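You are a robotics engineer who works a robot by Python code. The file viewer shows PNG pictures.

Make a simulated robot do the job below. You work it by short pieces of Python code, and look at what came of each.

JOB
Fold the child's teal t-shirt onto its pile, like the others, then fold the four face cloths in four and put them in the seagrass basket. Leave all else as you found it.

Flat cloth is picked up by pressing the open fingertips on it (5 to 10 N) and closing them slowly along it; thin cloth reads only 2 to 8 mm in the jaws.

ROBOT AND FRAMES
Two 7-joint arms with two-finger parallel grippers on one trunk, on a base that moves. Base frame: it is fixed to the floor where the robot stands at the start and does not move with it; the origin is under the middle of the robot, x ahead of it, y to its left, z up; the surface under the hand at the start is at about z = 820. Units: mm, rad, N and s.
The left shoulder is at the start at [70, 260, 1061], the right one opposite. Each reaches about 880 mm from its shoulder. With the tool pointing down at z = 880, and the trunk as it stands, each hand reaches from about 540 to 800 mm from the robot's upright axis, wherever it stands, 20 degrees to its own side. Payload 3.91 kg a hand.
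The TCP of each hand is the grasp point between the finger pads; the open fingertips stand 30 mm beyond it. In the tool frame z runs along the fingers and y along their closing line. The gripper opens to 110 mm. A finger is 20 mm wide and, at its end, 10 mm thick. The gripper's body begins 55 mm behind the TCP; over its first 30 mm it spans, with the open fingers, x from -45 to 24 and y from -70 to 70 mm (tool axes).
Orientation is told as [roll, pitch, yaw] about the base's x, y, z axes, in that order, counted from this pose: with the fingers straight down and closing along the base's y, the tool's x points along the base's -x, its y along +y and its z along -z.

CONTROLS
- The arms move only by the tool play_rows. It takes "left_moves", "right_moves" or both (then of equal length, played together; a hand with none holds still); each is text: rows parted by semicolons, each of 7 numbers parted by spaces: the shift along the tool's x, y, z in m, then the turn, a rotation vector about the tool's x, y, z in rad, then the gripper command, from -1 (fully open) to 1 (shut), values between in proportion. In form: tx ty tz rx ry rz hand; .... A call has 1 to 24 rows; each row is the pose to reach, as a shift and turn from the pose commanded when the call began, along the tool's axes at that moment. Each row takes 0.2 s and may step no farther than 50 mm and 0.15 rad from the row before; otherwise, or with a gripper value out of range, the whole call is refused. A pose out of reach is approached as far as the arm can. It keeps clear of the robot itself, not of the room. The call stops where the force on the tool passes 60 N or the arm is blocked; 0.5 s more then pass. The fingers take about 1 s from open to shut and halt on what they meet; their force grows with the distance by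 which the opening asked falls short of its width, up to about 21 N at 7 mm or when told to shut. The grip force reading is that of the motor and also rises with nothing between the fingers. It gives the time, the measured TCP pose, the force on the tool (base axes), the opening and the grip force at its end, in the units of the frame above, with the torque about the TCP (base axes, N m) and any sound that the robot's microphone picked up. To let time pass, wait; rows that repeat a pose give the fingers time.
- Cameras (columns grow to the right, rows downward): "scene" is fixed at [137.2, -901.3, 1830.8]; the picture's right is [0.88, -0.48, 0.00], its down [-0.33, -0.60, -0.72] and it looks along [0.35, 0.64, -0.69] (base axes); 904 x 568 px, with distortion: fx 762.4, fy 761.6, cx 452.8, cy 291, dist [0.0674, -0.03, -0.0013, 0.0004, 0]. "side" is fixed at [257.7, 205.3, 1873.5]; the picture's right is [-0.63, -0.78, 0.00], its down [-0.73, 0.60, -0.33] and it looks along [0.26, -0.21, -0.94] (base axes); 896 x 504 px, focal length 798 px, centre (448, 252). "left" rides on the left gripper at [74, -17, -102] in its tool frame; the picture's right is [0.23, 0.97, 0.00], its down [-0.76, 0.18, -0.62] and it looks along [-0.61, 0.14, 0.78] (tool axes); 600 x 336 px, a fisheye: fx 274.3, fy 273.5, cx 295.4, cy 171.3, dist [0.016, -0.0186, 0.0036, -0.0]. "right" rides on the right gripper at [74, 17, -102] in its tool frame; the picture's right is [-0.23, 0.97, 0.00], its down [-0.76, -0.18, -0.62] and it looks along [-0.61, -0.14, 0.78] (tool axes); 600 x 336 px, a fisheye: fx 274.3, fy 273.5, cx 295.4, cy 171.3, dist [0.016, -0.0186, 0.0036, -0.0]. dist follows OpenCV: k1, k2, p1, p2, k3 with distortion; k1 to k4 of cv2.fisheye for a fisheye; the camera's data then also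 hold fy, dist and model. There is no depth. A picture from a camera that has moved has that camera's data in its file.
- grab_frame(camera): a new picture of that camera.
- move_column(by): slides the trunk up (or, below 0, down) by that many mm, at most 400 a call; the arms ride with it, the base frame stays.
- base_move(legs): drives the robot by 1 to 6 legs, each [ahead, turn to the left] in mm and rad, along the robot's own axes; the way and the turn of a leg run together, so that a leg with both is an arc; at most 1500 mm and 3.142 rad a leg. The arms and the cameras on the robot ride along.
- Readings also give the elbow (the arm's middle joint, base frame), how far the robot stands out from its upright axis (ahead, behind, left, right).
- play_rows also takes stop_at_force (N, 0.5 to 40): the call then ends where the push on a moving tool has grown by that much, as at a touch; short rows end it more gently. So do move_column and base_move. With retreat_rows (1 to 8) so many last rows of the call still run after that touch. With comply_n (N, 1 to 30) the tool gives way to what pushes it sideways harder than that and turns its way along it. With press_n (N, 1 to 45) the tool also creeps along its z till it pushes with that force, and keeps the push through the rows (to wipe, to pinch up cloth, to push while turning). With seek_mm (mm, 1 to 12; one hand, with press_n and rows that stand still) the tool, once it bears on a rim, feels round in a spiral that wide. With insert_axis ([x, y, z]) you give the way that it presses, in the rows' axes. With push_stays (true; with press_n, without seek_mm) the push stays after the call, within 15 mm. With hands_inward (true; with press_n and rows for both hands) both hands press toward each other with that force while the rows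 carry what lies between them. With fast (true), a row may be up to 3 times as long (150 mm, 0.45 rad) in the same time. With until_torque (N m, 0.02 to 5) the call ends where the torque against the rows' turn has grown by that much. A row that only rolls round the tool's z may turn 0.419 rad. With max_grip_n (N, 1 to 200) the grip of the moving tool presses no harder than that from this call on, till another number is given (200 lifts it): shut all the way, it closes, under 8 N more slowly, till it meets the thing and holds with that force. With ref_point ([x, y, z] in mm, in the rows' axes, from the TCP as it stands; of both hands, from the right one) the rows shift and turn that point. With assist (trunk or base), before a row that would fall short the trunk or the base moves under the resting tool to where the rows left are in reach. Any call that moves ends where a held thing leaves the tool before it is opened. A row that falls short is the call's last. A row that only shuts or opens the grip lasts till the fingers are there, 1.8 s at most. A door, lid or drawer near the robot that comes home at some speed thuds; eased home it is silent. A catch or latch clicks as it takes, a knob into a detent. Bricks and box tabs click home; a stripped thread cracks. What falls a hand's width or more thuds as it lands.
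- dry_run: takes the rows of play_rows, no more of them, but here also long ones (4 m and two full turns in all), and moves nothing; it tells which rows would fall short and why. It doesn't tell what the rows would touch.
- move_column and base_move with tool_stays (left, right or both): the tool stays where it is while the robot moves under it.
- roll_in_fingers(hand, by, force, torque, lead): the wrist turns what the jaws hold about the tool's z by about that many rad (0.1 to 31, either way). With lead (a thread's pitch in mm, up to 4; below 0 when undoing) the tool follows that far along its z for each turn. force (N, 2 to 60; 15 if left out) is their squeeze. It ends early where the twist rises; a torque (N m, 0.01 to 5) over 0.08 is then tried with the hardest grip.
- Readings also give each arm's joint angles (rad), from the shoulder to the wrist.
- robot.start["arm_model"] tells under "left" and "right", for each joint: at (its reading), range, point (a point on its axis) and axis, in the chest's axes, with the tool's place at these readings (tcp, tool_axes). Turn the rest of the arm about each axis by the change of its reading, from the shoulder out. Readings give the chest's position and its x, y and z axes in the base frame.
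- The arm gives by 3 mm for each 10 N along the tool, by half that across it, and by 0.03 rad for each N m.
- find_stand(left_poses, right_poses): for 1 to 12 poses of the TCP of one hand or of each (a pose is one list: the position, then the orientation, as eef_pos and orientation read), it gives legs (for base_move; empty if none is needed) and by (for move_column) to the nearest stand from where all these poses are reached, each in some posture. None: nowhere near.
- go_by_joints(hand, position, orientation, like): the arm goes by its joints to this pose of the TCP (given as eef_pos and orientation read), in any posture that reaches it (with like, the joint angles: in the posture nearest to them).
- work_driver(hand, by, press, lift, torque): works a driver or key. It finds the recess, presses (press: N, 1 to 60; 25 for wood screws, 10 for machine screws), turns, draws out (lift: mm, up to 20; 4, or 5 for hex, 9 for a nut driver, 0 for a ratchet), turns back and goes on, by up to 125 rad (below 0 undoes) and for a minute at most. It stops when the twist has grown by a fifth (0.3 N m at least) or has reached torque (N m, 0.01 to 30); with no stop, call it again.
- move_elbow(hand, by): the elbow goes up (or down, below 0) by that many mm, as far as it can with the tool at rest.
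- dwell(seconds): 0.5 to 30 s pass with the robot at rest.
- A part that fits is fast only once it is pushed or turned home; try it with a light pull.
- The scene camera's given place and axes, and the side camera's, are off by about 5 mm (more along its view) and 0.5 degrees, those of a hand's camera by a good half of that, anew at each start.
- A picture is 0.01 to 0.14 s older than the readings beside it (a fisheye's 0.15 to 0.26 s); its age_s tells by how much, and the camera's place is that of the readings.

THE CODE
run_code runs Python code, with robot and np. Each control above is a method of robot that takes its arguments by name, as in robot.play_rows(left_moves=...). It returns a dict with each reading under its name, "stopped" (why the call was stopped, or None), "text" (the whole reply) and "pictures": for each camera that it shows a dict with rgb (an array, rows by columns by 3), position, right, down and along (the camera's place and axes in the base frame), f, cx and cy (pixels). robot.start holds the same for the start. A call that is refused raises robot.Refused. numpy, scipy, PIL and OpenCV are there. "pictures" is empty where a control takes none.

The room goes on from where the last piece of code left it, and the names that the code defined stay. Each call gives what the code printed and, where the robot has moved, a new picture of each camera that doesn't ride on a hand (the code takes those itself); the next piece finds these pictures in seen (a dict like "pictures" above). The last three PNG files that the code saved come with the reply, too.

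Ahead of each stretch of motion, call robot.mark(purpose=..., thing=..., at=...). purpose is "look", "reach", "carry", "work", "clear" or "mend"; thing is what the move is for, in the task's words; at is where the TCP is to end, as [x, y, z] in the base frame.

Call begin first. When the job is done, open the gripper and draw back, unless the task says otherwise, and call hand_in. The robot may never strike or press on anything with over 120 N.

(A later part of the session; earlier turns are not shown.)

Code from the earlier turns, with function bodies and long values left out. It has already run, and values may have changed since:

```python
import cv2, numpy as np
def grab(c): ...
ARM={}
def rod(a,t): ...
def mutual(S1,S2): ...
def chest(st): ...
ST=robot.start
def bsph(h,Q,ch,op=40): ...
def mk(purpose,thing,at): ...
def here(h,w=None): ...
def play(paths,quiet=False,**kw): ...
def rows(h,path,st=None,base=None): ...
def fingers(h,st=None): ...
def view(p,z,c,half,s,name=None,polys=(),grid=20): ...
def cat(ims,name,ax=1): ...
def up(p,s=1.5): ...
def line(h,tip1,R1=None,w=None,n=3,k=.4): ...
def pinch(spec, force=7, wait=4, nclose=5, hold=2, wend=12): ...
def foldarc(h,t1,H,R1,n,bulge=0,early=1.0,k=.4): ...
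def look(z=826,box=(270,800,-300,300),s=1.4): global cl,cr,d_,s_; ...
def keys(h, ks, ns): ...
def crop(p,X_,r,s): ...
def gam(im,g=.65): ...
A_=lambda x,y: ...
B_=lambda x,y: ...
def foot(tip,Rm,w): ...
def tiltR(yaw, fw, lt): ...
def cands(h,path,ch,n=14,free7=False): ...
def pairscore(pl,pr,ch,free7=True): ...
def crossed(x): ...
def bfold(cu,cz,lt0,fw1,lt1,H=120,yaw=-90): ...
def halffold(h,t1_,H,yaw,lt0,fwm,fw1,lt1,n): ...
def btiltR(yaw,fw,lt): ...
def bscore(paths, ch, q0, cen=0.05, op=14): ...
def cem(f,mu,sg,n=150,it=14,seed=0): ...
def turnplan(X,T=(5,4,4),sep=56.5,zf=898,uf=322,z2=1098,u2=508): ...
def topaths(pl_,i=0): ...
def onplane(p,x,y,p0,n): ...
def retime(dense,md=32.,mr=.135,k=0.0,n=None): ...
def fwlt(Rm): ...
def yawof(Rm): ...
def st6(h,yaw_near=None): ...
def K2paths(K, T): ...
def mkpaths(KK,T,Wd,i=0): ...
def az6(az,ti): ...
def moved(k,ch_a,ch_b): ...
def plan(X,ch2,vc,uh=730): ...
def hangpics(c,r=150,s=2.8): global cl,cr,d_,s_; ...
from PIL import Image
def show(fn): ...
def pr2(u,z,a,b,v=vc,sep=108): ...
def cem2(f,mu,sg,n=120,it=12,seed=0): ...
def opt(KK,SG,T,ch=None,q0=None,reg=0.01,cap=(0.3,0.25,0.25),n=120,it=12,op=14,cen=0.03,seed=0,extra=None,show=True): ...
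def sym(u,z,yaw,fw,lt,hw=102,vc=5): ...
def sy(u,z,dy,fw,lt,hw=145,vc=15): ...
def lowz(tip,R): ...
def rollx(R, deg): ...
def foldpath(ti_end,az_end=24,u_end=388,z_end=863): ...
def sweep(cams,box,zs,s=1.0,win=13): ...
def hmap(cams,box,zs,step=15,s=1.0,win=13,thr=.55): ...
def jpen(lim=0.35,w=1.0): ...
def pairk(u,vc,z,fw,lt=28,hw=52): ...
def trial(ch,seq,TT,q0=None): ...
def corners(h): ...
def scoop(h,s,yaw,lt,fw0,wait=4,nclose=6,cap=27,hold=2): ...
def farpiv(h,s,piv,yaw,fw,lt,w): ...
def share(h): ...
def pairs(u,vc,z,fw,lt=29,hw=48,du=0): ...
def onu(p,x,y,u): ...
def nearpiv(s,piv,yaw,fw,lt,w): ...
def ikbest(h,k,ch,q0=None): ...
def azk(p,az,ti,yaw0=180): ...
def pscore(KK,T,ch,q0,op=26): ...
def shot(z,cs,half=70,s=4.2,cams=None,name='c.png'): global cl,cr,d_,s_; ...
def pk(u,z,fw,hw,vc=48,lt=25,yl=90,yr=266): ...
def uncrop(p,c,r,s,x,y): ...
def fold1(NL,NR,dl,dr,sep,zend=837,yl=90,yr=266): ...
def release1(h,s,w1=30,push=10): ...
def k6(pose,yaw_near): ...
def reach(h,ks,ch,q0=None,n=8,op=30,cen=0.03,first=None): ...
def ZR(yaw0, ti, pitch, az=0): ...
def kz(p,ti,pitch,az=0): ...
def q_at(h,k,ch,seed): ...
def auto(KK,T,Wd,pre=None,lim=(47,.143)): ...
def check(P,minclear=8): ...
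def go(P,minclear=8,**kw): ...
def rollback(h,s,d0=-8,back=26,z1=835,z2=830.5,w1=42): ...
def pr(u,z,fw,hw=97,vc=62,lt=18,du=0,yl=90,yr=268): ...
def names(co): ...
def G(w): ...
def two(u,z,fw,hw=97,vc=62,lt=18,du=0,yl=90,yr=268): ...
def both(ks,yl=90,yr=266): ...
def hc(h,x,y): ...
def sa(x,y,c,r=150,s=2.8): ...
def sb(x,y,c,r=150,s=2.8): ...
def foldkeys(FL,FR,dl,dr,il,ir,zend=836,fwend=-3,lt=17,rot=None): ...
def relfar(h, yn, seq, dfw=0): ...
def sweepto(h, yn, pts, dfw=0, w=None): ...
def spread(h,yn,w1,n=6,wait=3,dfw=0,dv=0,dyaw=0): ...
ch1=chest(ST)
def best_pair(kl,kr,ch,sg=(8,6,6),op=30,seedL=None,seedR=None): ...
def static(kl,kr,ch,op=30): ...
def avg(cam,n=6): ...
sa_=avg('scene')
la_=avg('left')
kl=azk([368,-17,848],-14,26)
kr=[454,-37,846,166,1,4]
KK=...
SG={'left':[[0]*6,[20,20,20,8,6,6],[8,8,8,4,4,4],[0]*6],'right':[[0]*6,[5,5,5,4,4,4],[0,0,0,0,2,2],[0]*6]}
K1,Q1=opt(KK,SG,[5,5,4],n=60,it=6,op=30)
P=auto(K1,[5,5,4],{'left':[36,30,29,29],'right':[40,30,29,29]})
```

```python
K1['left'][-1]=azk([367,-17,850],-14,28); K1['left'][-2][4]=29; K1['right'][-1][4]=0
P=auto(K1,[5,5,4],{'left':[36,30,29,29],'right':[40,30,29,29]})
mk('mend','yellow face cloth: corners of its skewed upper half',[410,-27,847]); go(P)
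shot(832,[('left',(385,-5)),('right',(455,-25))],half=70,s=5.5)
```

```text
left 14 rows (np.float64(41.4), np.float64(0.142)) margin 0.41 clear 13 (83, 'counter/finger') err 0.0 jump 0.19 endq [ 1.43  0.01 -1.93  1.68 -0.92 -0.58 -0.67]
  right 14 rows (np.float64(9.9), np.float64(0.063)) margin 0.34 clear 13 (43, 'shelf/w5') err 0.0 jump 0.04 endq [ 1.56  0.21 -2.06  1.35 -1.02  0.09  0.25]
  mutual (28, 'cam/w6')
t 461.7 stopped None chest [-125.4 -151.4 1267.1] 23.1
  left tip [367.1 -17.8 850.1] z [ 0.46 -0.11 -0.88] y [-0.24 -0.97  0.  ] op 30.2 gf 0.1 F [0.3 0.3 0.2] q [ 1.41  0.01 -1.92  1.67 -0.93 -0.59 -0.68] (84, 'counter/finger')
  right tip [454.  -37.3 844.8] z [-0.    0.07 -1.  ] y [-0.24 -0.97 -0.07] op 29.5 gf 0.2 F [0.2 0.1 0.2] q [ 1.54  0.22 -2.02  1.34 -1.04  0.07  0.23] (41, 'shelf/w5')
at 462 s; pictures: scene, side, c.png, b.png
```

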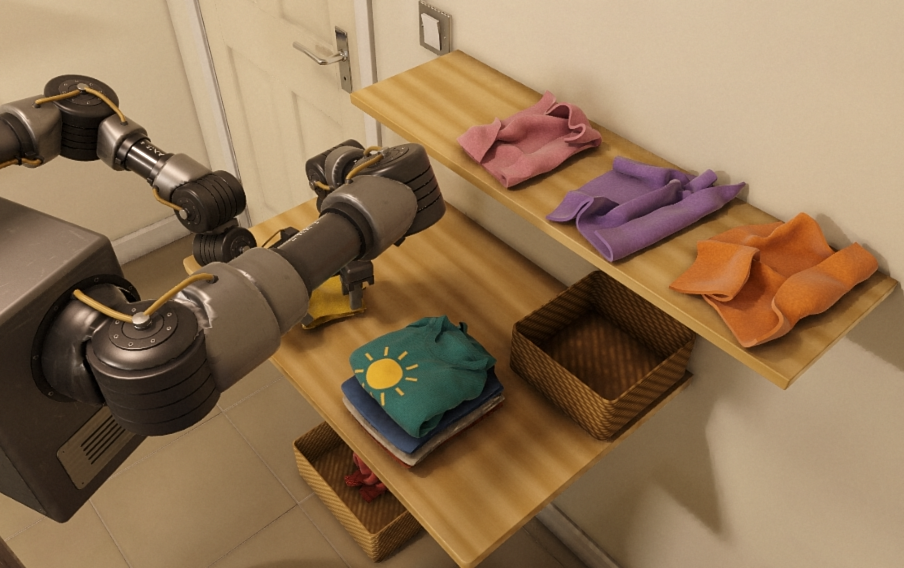

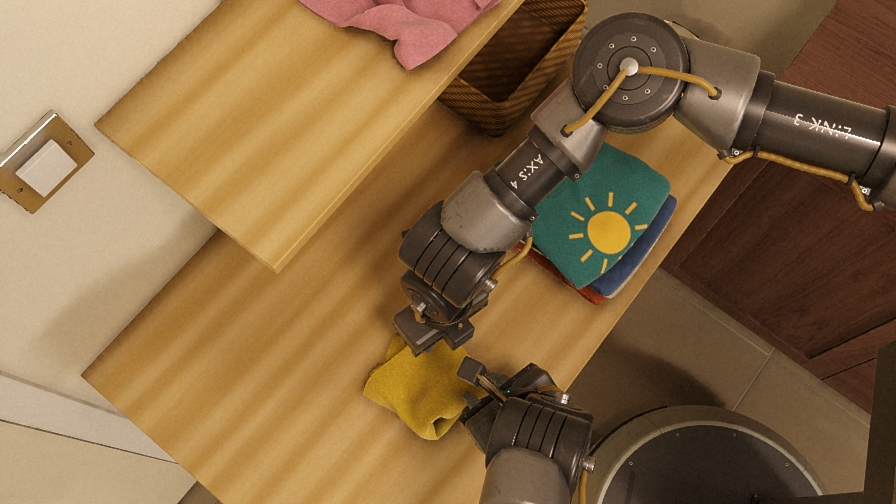

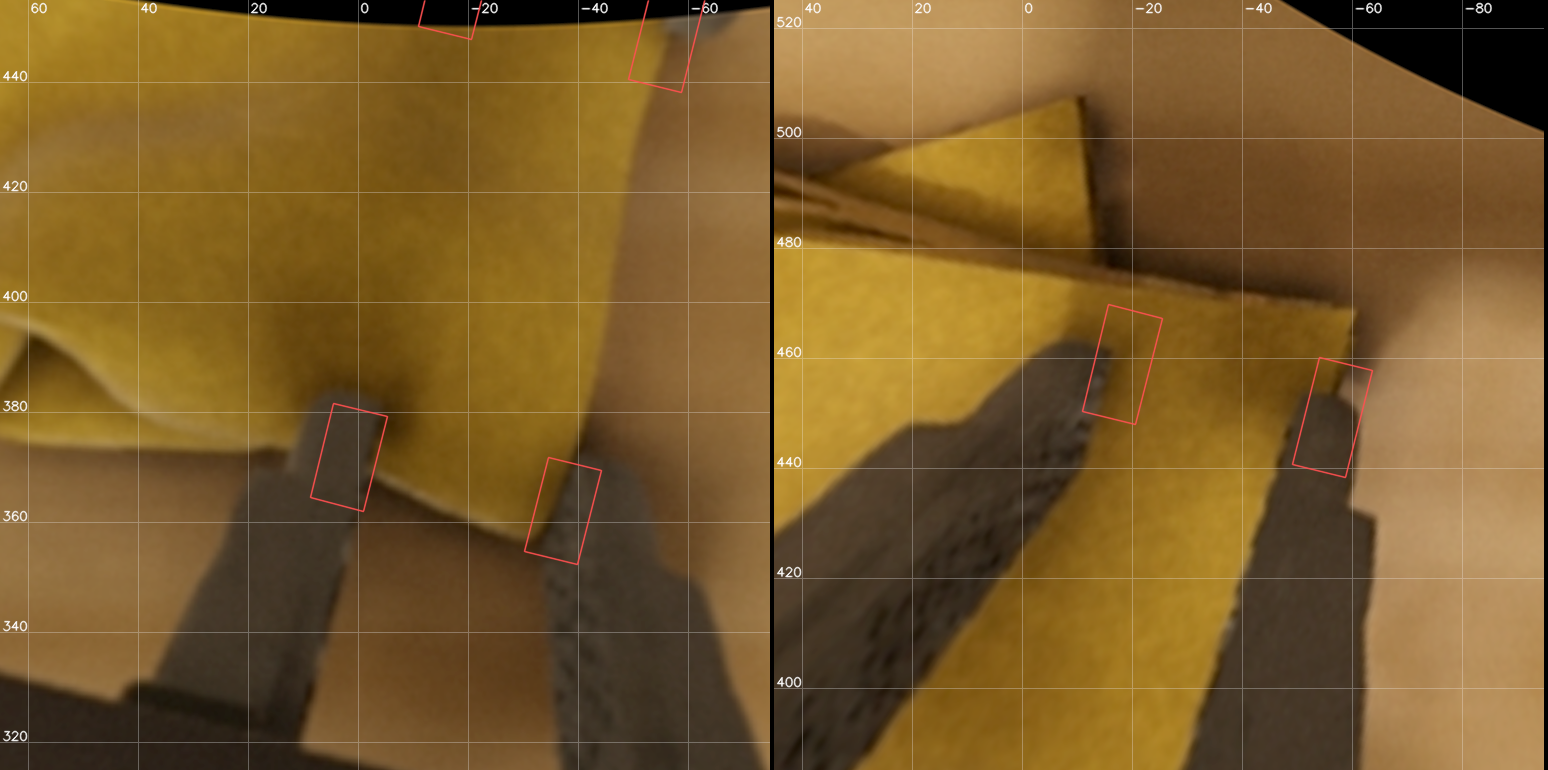

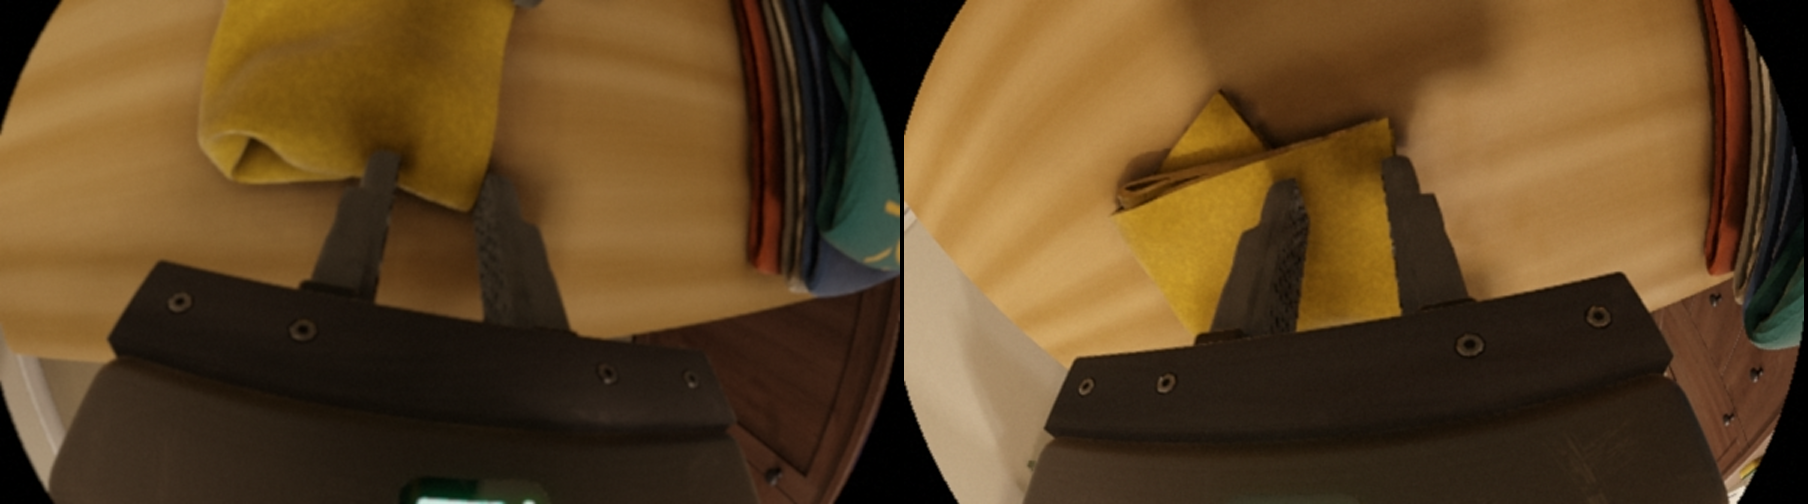

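```python
def pinch2(spec,shift,force=7,wait=3,nclose=4,hold=2,wend=13,nsh=2):
    # shift: hand -> vector by which the tips first move (in nsh rows), then press and close
    paths={}
    for h,s in spec.items():
        t0,Rm,w0=here(h); d=np.array(shift[h],float); t=t0+d
        p=[(t0+d*(i+1)/nsh,Rm,w0) for i in range(nsh)]+[(t,Rm,w0)]*wait
        for w in np.linspace(w0,wend,nclose+1)[1:]: p.append((t+Rm[:,1]*s*(w0-w)/2,Rm,w))
        p+=[(t+Rm[:,1]*s*(w0-7)/2,Rm,0)]*(1+hold); paths[h]=p
    return play(paths,press_n=force)
mk('mend','yellow face cloth: pinch the corners of the upper half',[418,-15,828])
go({'left':line('left',[376,-16,839],w=30,n=2),'right':line('right',[454,-37,835],w=29.5,n=2)})
r=pinch({'left':-1,'right':-1},force=7,wait=3,nclose=4,hold=2,wend=13)
shot(830,[('left',(395,-5)),('right',(455,-25))],half=70,s=5.5)
```

```text
left 2 rows (np.float64(7.2), np.float64(0.0)) margin 0.41 clear 1 (72, 'counter/finger') err 0.0 jump 0.03 endq [ 1.39  0.01 -1.93  1.62 -0.89 -0.58 -0.74]
  right 2 rows (np.float64(4.9), np.float64(0.0)) margin 0.43 clear 0 (42, 'shelf/w5') err 0.0 jump 0.01 endq [ 1.52  0.21 -2.03  1.32 -1.03  0.07  0.22]
  mutual (21, 'cam/w6')
t 462.5 stopped None chest [-125.7 -151.3 1267.2] 23.1
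  left tip [375.6 -15.  839.4] z [ 0.46 -0.12 -0.88] y [-0.25 -0.97  0.  ] op 30.2 gf 0.1 F [0.1 0.2 0.7] q [ 1.4   0.01 -1.93  1.62 -0.89 -0.58 -0.74] (73, 'counter/finger')
  right tip [454.6 -36.3 835.5] z [-0.    0.07 -1.  ] y [-0.24 -0.97 -0.07] op 29.5 gf 0.0 F [-0.1 -0.1  1.1] q [ 1.52  0.21 -2.03  1.32 -1.03  0.07  0.22] (43, 'shelf/w5')
t 464.9 stopped None chest [-127.1 -152.  1267.1] 23.1
  left tip [383.7  -5.9 830.7] z [ 0.46 -0.12 -0.88] y [-0.25 -0.97  0.01] op 6.8 gf 8.6 F [-0.8 -1.   5. ] q [ 1.38  0.03 -1.94  1.58 -0.84 -0.55 -0.8 ] (63, 'counter/finger')
  right tip [456.9 -24.8 832.3] z [ 0.01  0.07 -1.  ] y [-0.24 -0.97 -0.07] op 4.2 gf 20.7 F [ 0.1 -1.   6.6] q [ 1.51  0.17 -2.03  1.26 -1.03  0.08  0.2 ] (44, 'shelf/w5')
at 465 s; pictures: scene, side, c.png, b.png
```

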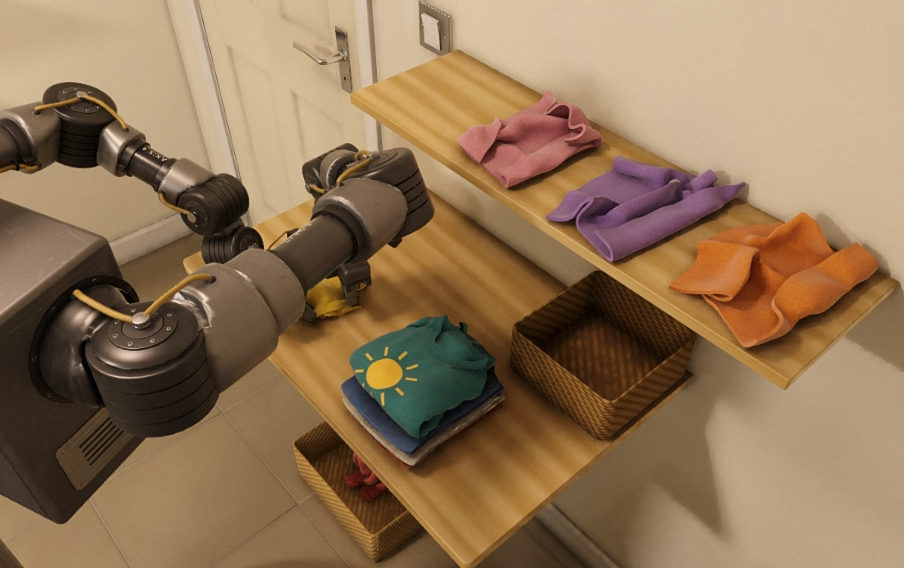

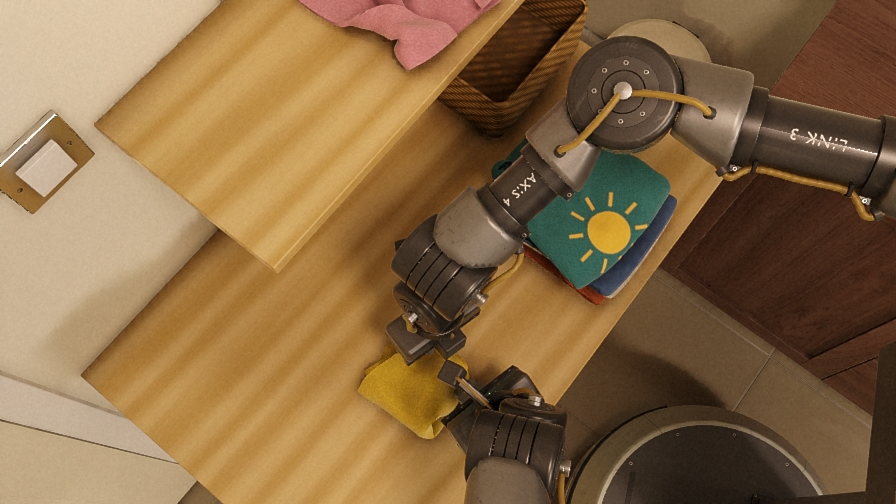

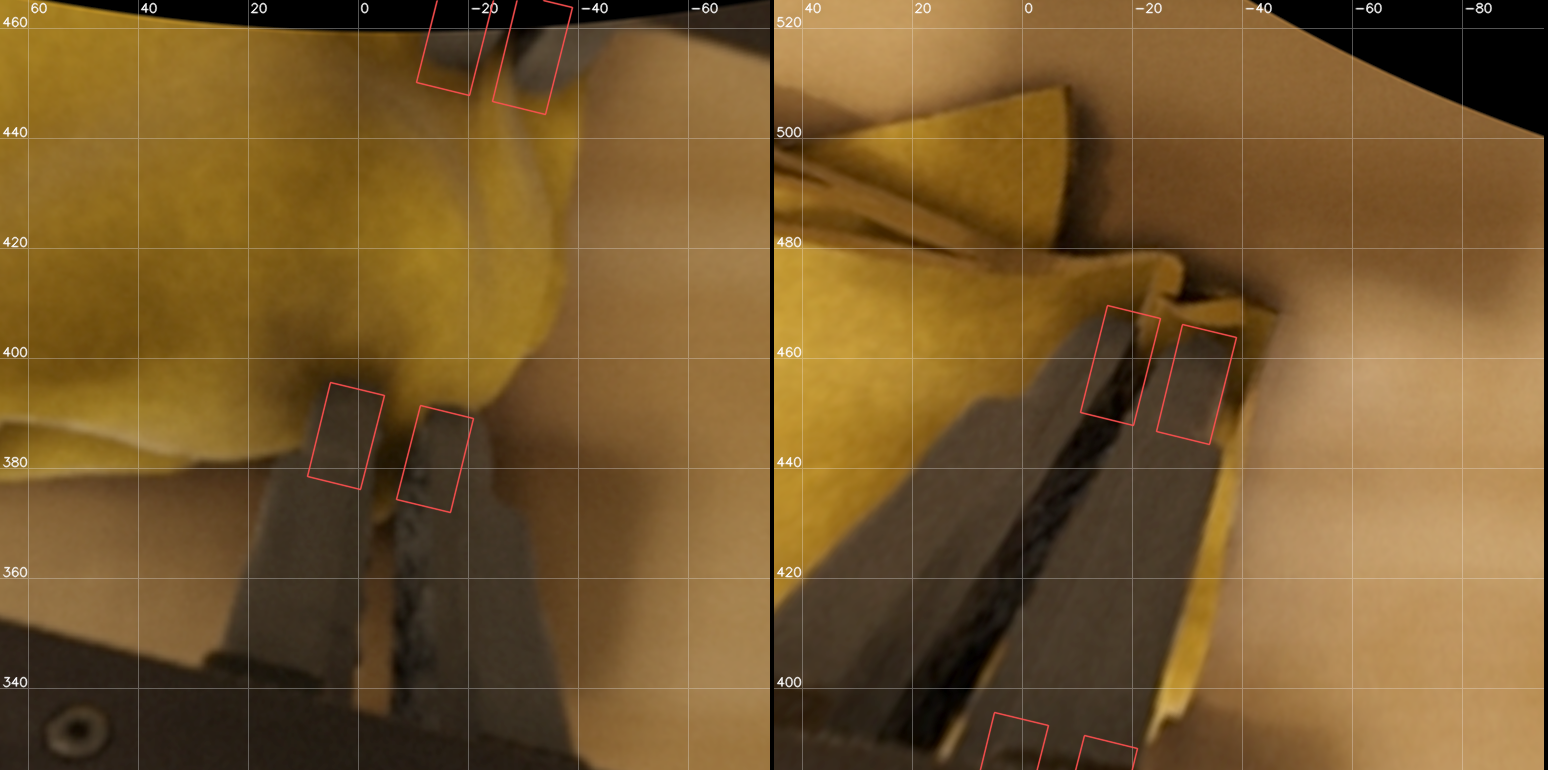

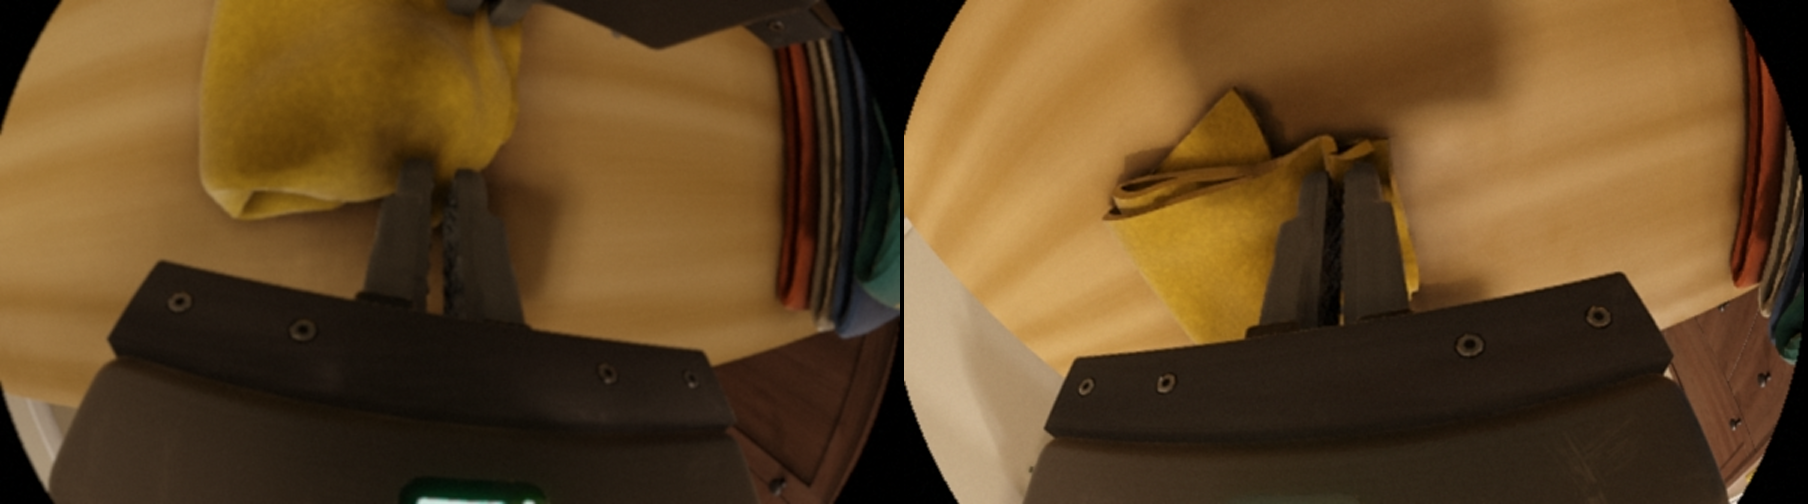

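```python
ra_=avg('right'); im=ra_['rgb'][40:190,110:370]
Image.fromarray(gam(cv2.resize(im,None,fx=6.5,fy=6.5,interpolation=cv2.INTER_CUBIC),.65)).save('a.png')
```

```text
at 465 s; pictures: a.png
```

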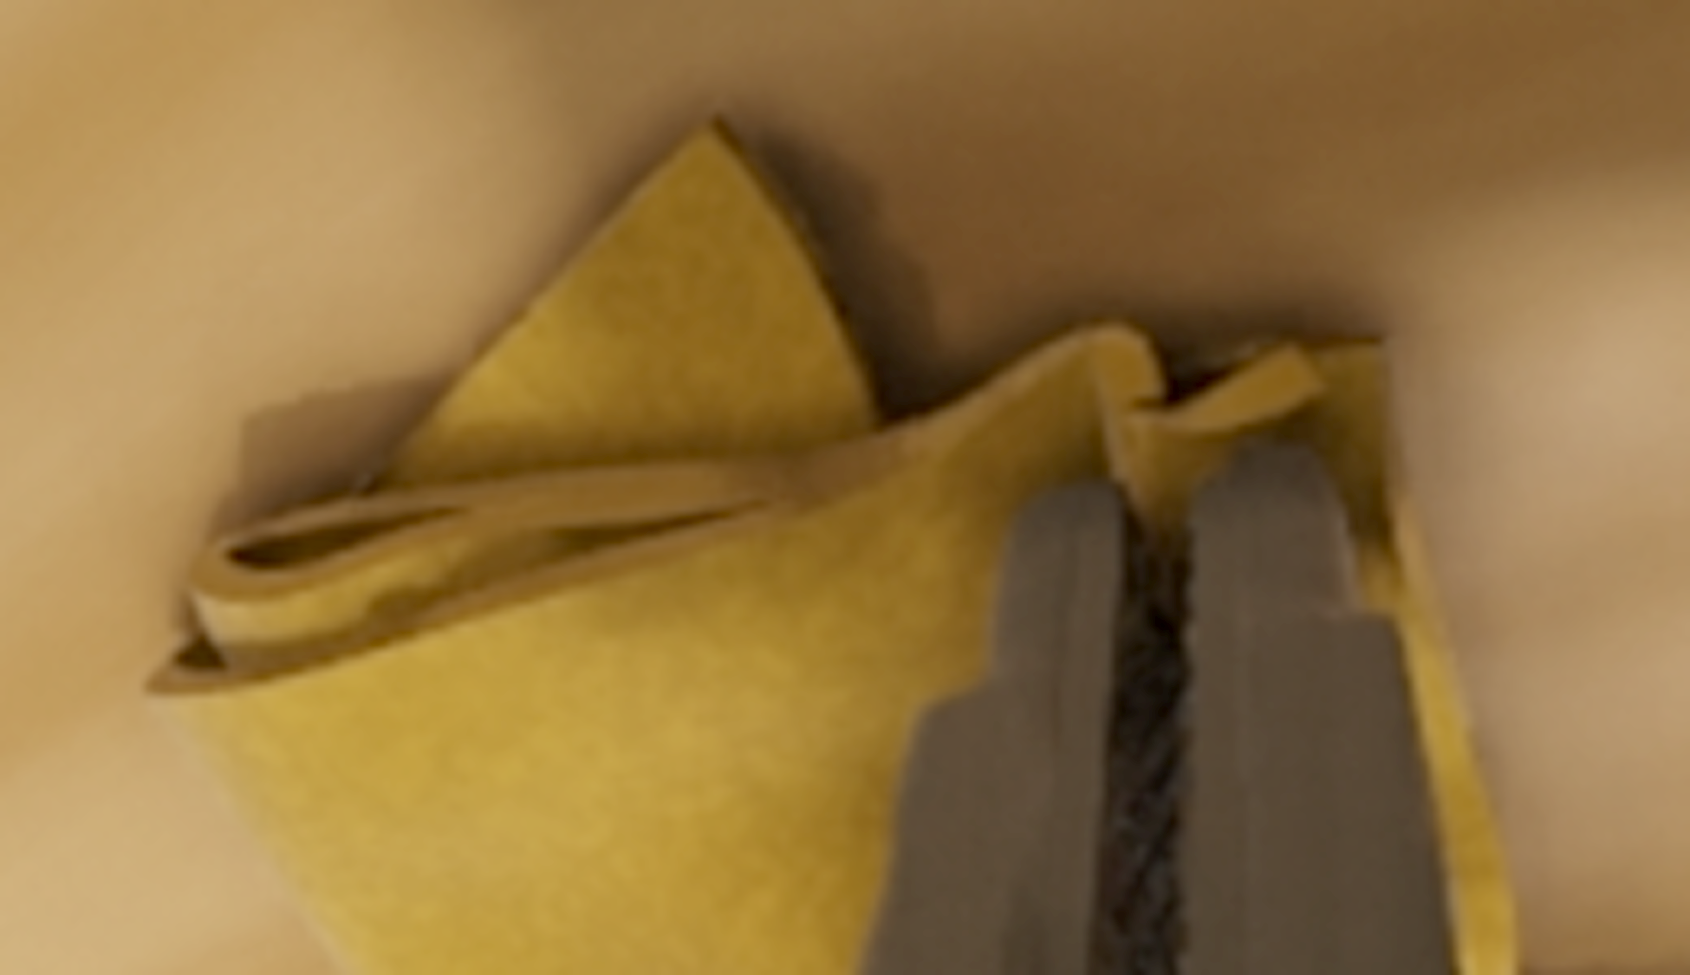

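```python
def rollR(Rl,s,D,w):
    # turn the level pose Rl about its x so that the finger on side s stands D higher than the other
    best=None
    for t in np.radians(np.arange(-40,40.1,.25)):
        R_=Rl@rod((1,0,0),t); e=abs(s*R_[2,1]*(w+10)-D)
        if best is None or e<best[0]: best=(e,R_)
    return best[1]
def atpiv(piv,R_,s,w): return np.array(piv,float)-R_[:,1]*s*w/2     # tip centre when the inner face of finger s is at piv
def gscoop(h,s,Rl,D,wait=3,nclose=5,hold=2,wend=13,piv=None):
    t,Rm,w0=here(h); piv=t+Rm[:,1]*s*w0/2 if piv is None else piv; R_=rollR(Rl,s,D,w0); p=[(atpiv(piv,R_,s,w0),R_,w0)]*wait
    for w in np.linspace(w0,wend,nclose+1)[1:]:
        R_=rollR(Rl,s,D,w); p.append((atpiv(piv,R_,s,w),R_,w))
    return p+[(atpiv(piv,R_,s,8),R_,0)]*(1+hold)
Rl=tiltR(166,0,0); R1=rollR(Rl,-1,7,33); print(fwlt(R1))
t,Rm,w=here('right'); piv0=t-Rm[:,1]*w/2
pv=np.array([457,-29.,840])
P={'right':[(atpiv(piv0+[0,0,2],Rm,-1,20),Rm,20),(atpiv(piv0+[0,-2,8],rollR(Rl,-1,5,30),-1,33),rollR(Rl,-1,5,30),33),(atpiv(pv+[0,0,3],R1,-1,33),R1,33),(atpiv(pv,R1,-1,33),R1,33)]}
mk('mend','yellow face cloth: regrip the far corner with both layers',atpiv(pv,R1,-1,33)); go(P)
shot(830,[('left',(415,-25)),('right',(455,-35))],half=60,s=6.5)
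```

```text
[2.26 8.98]
  right 4 rows (np.float64(10.9), np.float64(0.056)) margin 0.44 clear 0 (45, 'shelf/w5') err 0.0 jump 0.11 endq [ 1.51  0.3  -2.01  1.45 -0.96 -0.04  0.23]
  mutual (14, 'cam/body')
t 466.0 stopped None chest [-126.4 -151.5 1267.1] 23.1
  left tip [384.2  -5.3 830.4] z [ 0.45 -0.12 -0.88] y [-0.25 -0.97  0.01] op 6.8 gf 9.3 F [-1.1 -0.4  5.6] q [ 1.38  0.03 -1.94  1.58 -0.84 -0.55 -0.8 ] (63, 'counter/finger')
  right tip [452.5 -44.3 834.5] z [ 0.04  0.15 -0.99] y [-0.24 -0.96 -0.16] op 33.1 gf 0.3 F [0.2 0.2 0.4] q [ 1.51  0.3  -2.    1.45 -0.96 -0.04  0.23] (49, 'shelf/w5')
at 466 s; pictures: scene, side, c.png, b.png
```

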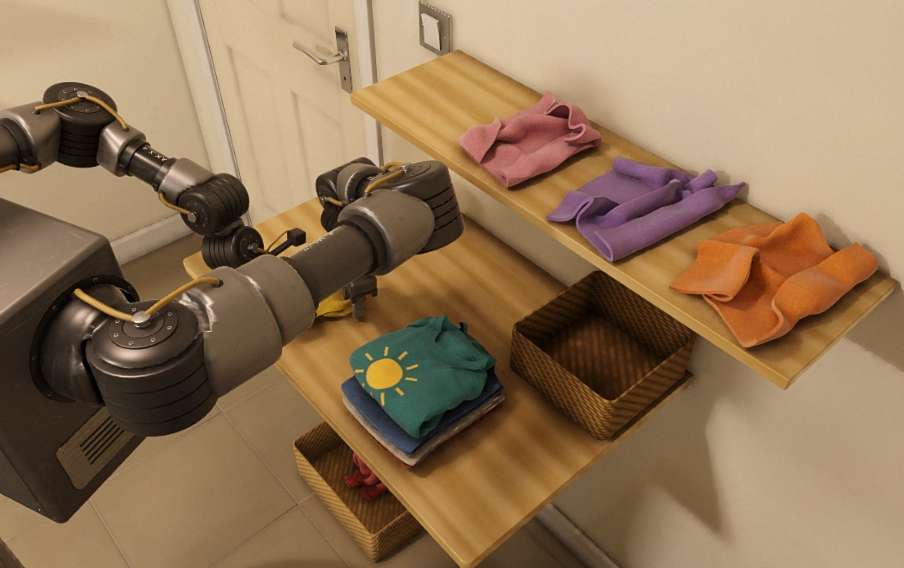

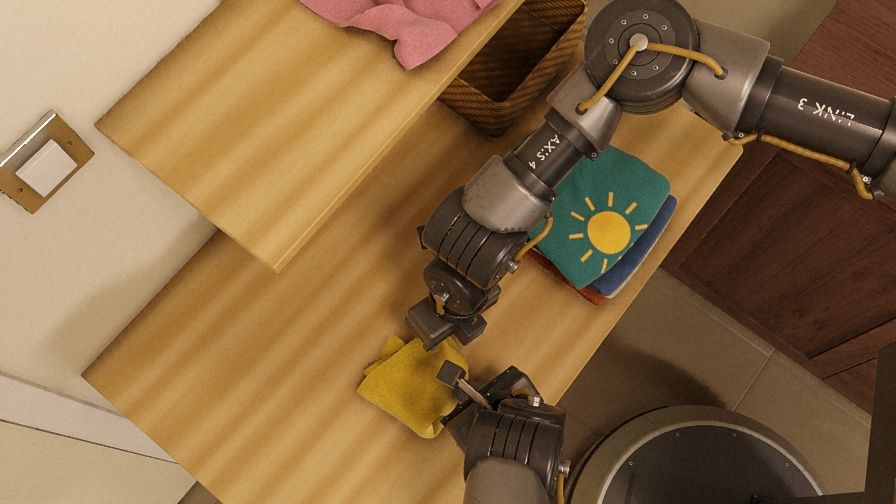

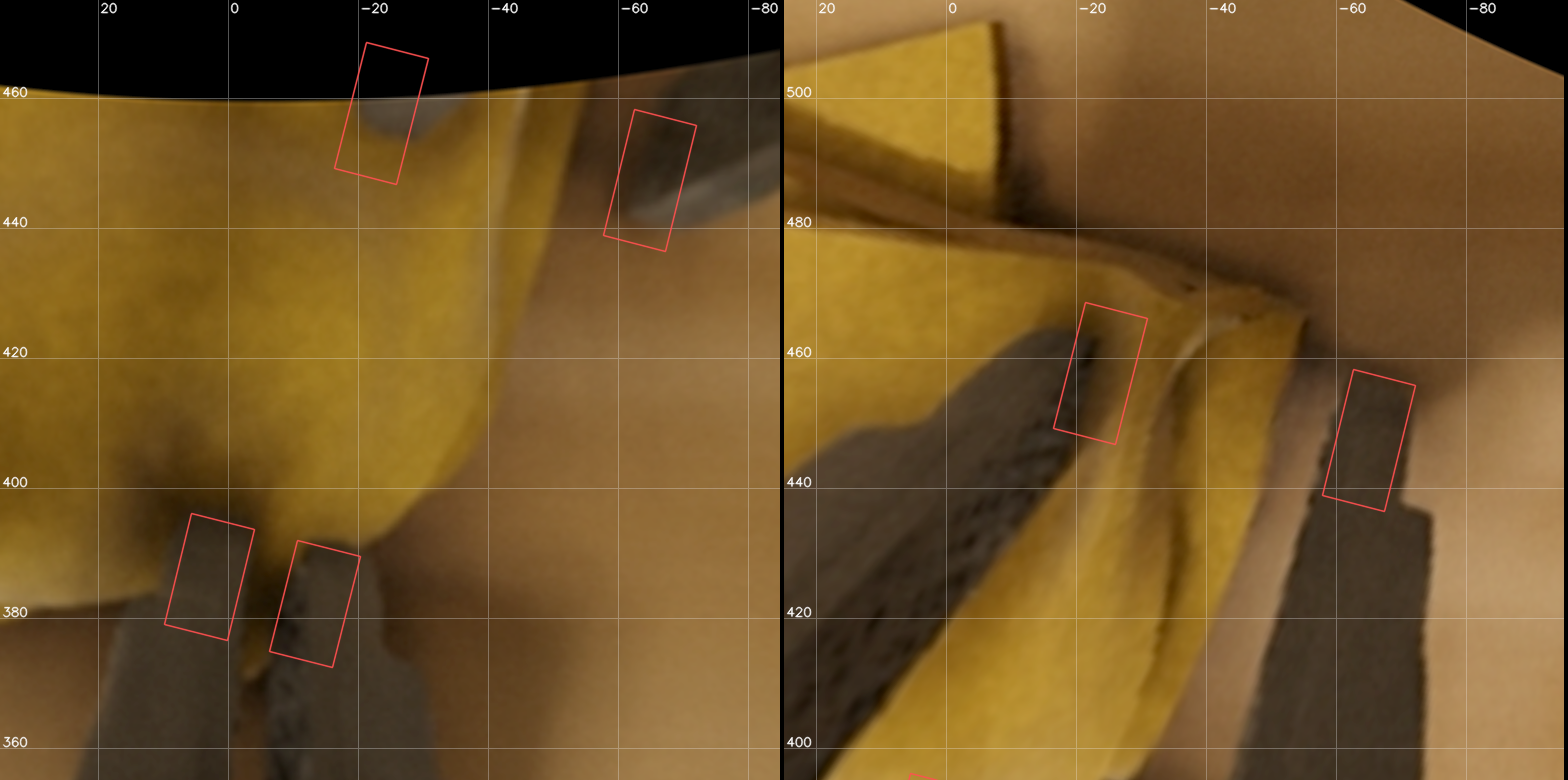

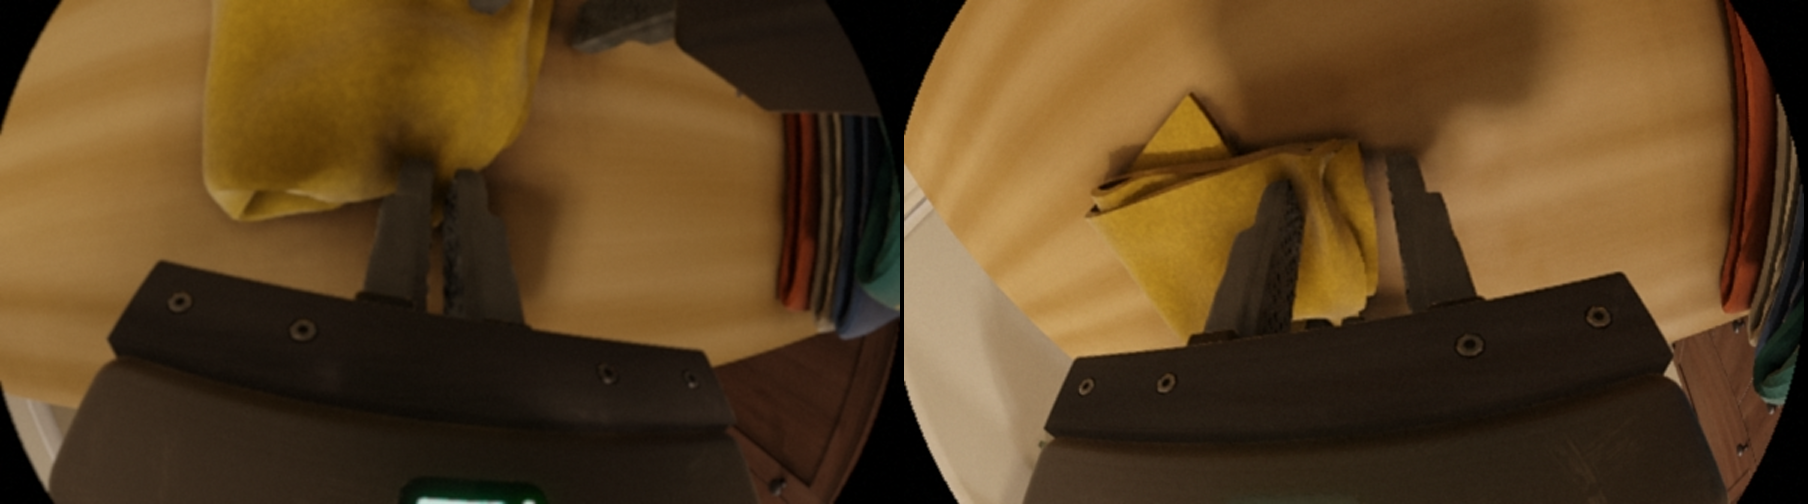

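```python
p=gscoop('right',-1,Rl,7,wait=4,nclose=5,hold=2,piv=np.array([459,-25.,836]))
print(check({'right':p}))
mk('mend','yellow face cloth: pinch both layers of the far corner',[458,-29,829])
r=play({'right':p},press_n=6)
shot(830,[('left',(415,-25)),('right',(455,-35))],half=60,s=6.5)
```

```text
right 12 rows (np.float64(4.3), np.float64(0.048)) margin 0.51 clear 3 (48, 'shelf/w5') err 0.0 jump 0.05 endq [ 1.47  0.38 -1.97  1.51 -0.82 -0.13  0.18]
  mutual (17, 'cam/body')
True
t 468.7 stopped None chest [-127.2 -152.  1267.2] 23.1
  left tip [384.   -5.5 830.6] z [ 0.45 -0.12 -0.88] y [-0.25 -0.97  0.01] op 6.8 gf 8.3 F [-0.1 -0.1  4.8] q [ 1.38  0.03 -1.94  1.58 -0.84 -0.55 -0.8 ] (63, 'counter/finger')
  right tip [458.1 -27.9 830. ] z [ 0.07  0.3  -0.95] y [-0.23 -0.92 -0.31] op 7.7 gf 8.1 F [ 0.2 -0.8  5.4] q [ 1.46  0.37 -1.97  1.49 -0.81 -0.12  0.17] (55, 'shelf/w5')
at 469 s; pictures: scene, side, c.png, b.png
```

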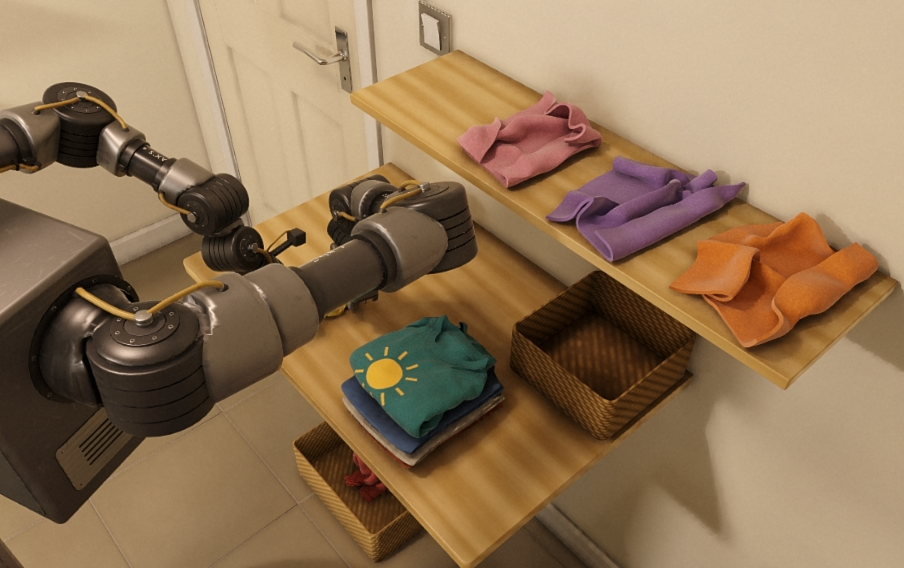

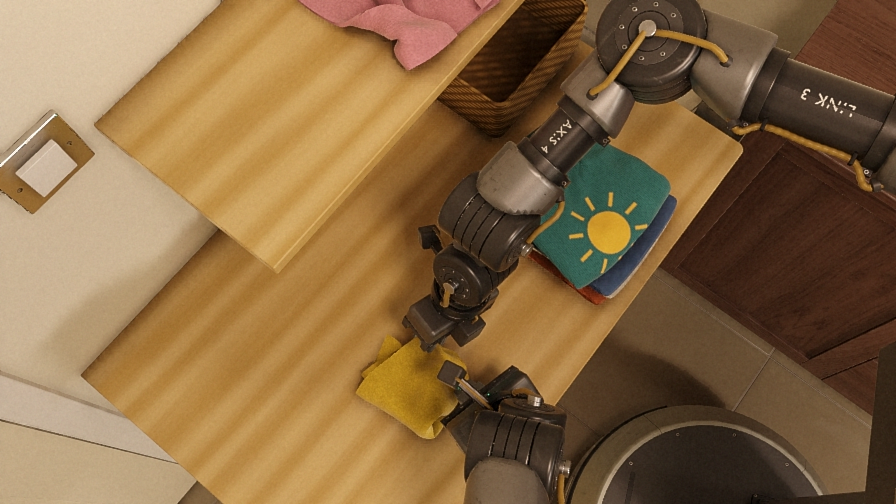

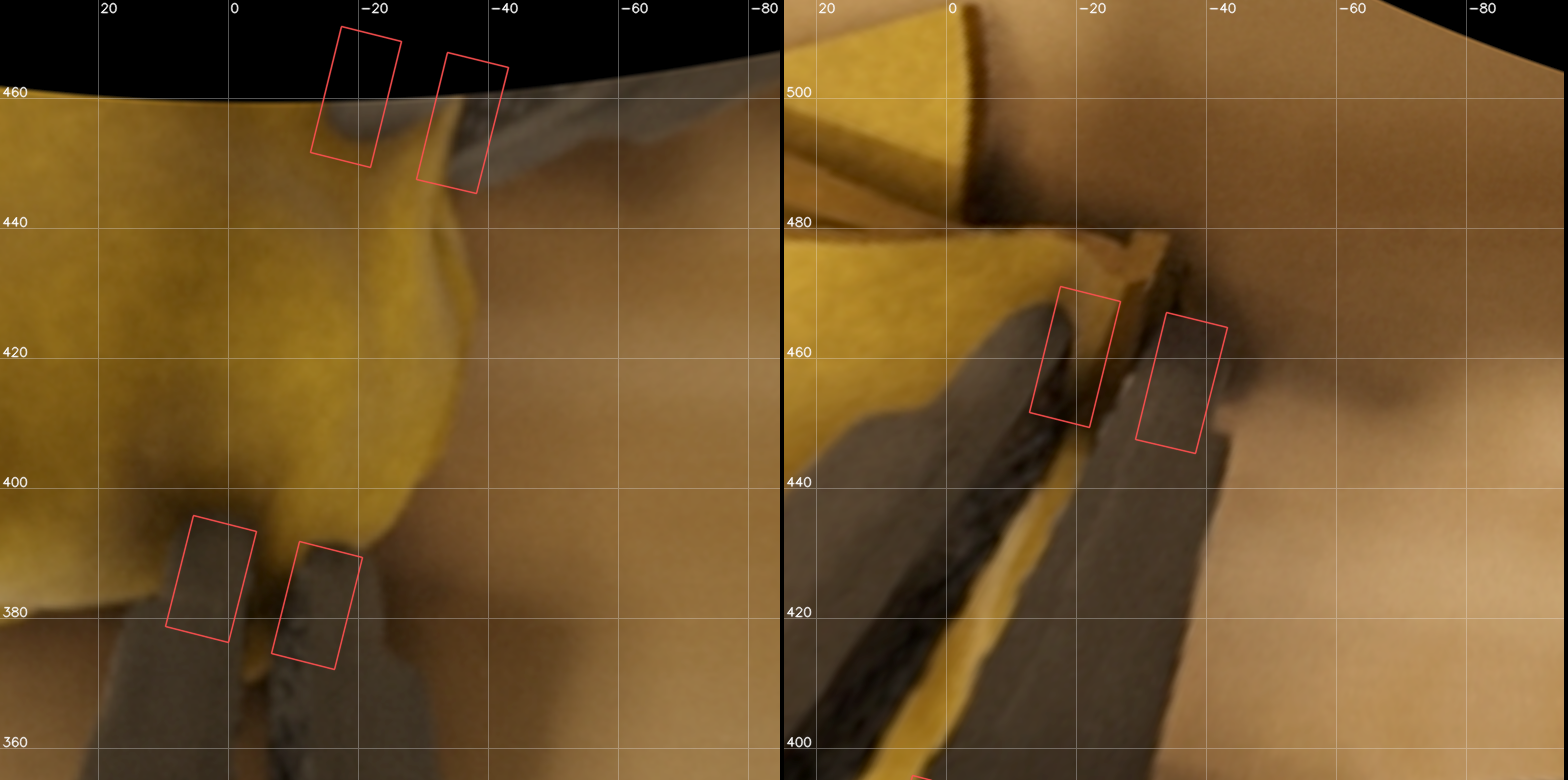

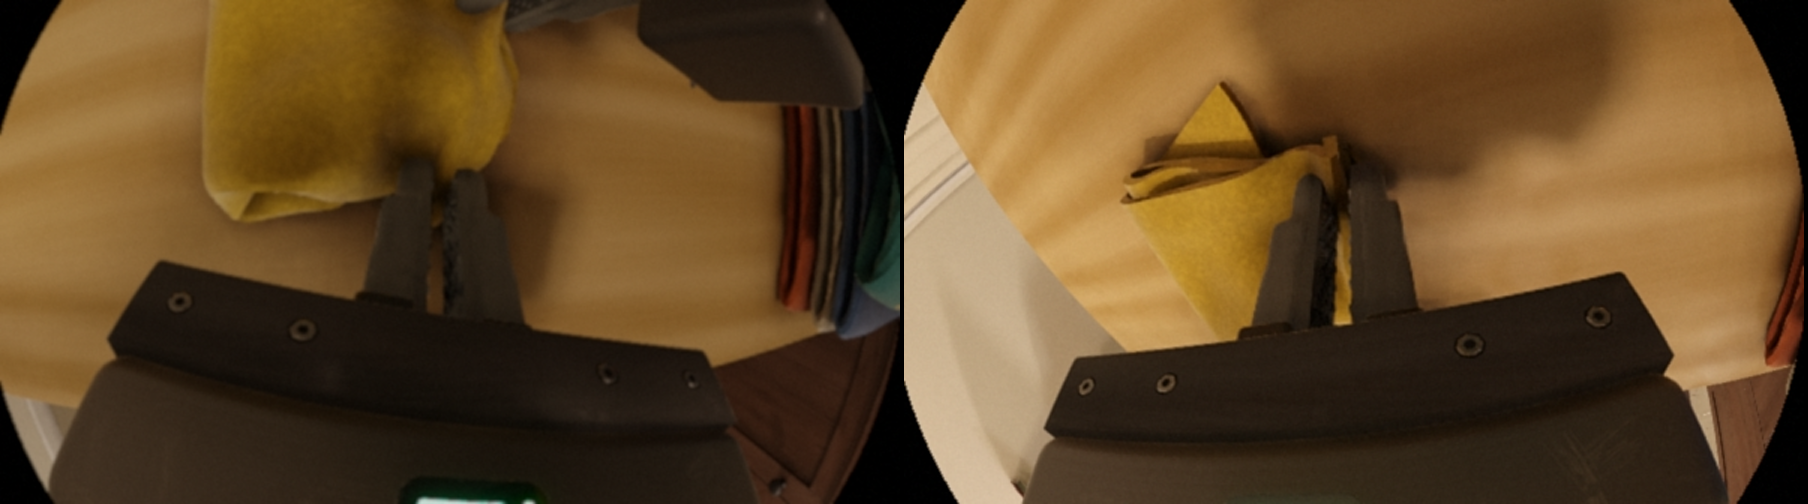

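```python
kL,kR=st6('left',170),st6('right',170); print(kL.round(),kR.round())
KK={'left':[kL,[388,8,868,171,28,-6],[394,36,898,178,29,-4]],'right':[kR,[465,-6,868,171,2,15],[475,33,902,178,0,12]]}
P=auto(KK,[3,3],[0]*3); ok=check(P)
if ok:
    mk('mend','yellow face cloth: peel up its upper half',[435,35,900]); go(P)
    look(828,(300,600,-130,170),2.9)
```

```text
[384.  -6. 831. 166.  27.  -8.] [458. -28. 830. 166.   4.  17.]
  left 6 rows (np.float64(14.3), np.float64(0.043)) margin 0.43 clear 0 (76, 'counter/finger') err 0.0 jump 0.05 endq [ 1.49  0.1  -1.84  1.69 -1.02 -0.55 -0.52]
  right 6 rows (np.float64(19.5), np.float64(0.049)) margin 0.49 clear 5 (30, 'shelf/w5') err 0.0 jump 0.09 endq [ 1.61  0.14 -1.99  1.21 -0.98  0.19 -0.  ]
  mutual (21, 'cam/body')
  left 6 rows (np.float64(14.3), np.float64(0.043)) margin 0.43 clear 0 (76, 'counter/finger') err 0.0 jump 0.05 endq [ 1.49  0.1  -1.84  1.69 -1.02 -0.55 -0.52]
  right 6 rows (np.float64(19.5), np.float64(0.049)) margin 0.49 clear 5 (30, 'shelf/w5') err 0.0 jump 0.09 endq [ 1.61  0.14 -1.99  1.21 -0.98  0.19 -0.  ]
  mutual (21, 'cam/body')
t 470.8 stopped None chest [-125.8 -150.8 1267.1] 23.1
  left tip [394.8  36.9 895.8] z [ 0.49 -0.05 -0.87] y [-0.04 -1.    0.03] op 4.9 gf 20.5 F [ 1.2  0.5 -0.1] q [ 1.48  0.09 -1.84  1.68 -1.03 -0.56 -0.52] (128, 'counter/finger')
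  right tip [475.7  34.4 899.8] z [-0.    0.2  -0.98] y [-0.04 -0.98 -0.2 ] op 7.4 gf 7.6 F [-0.6 -0.1 -0.4] q [ 1.6   0.14 -1.98  1.2  -0.99  0.19 -0.  ] (27, 'shelf/w5')
at 471 s; pictures: scene, side, a.png, b.png
```

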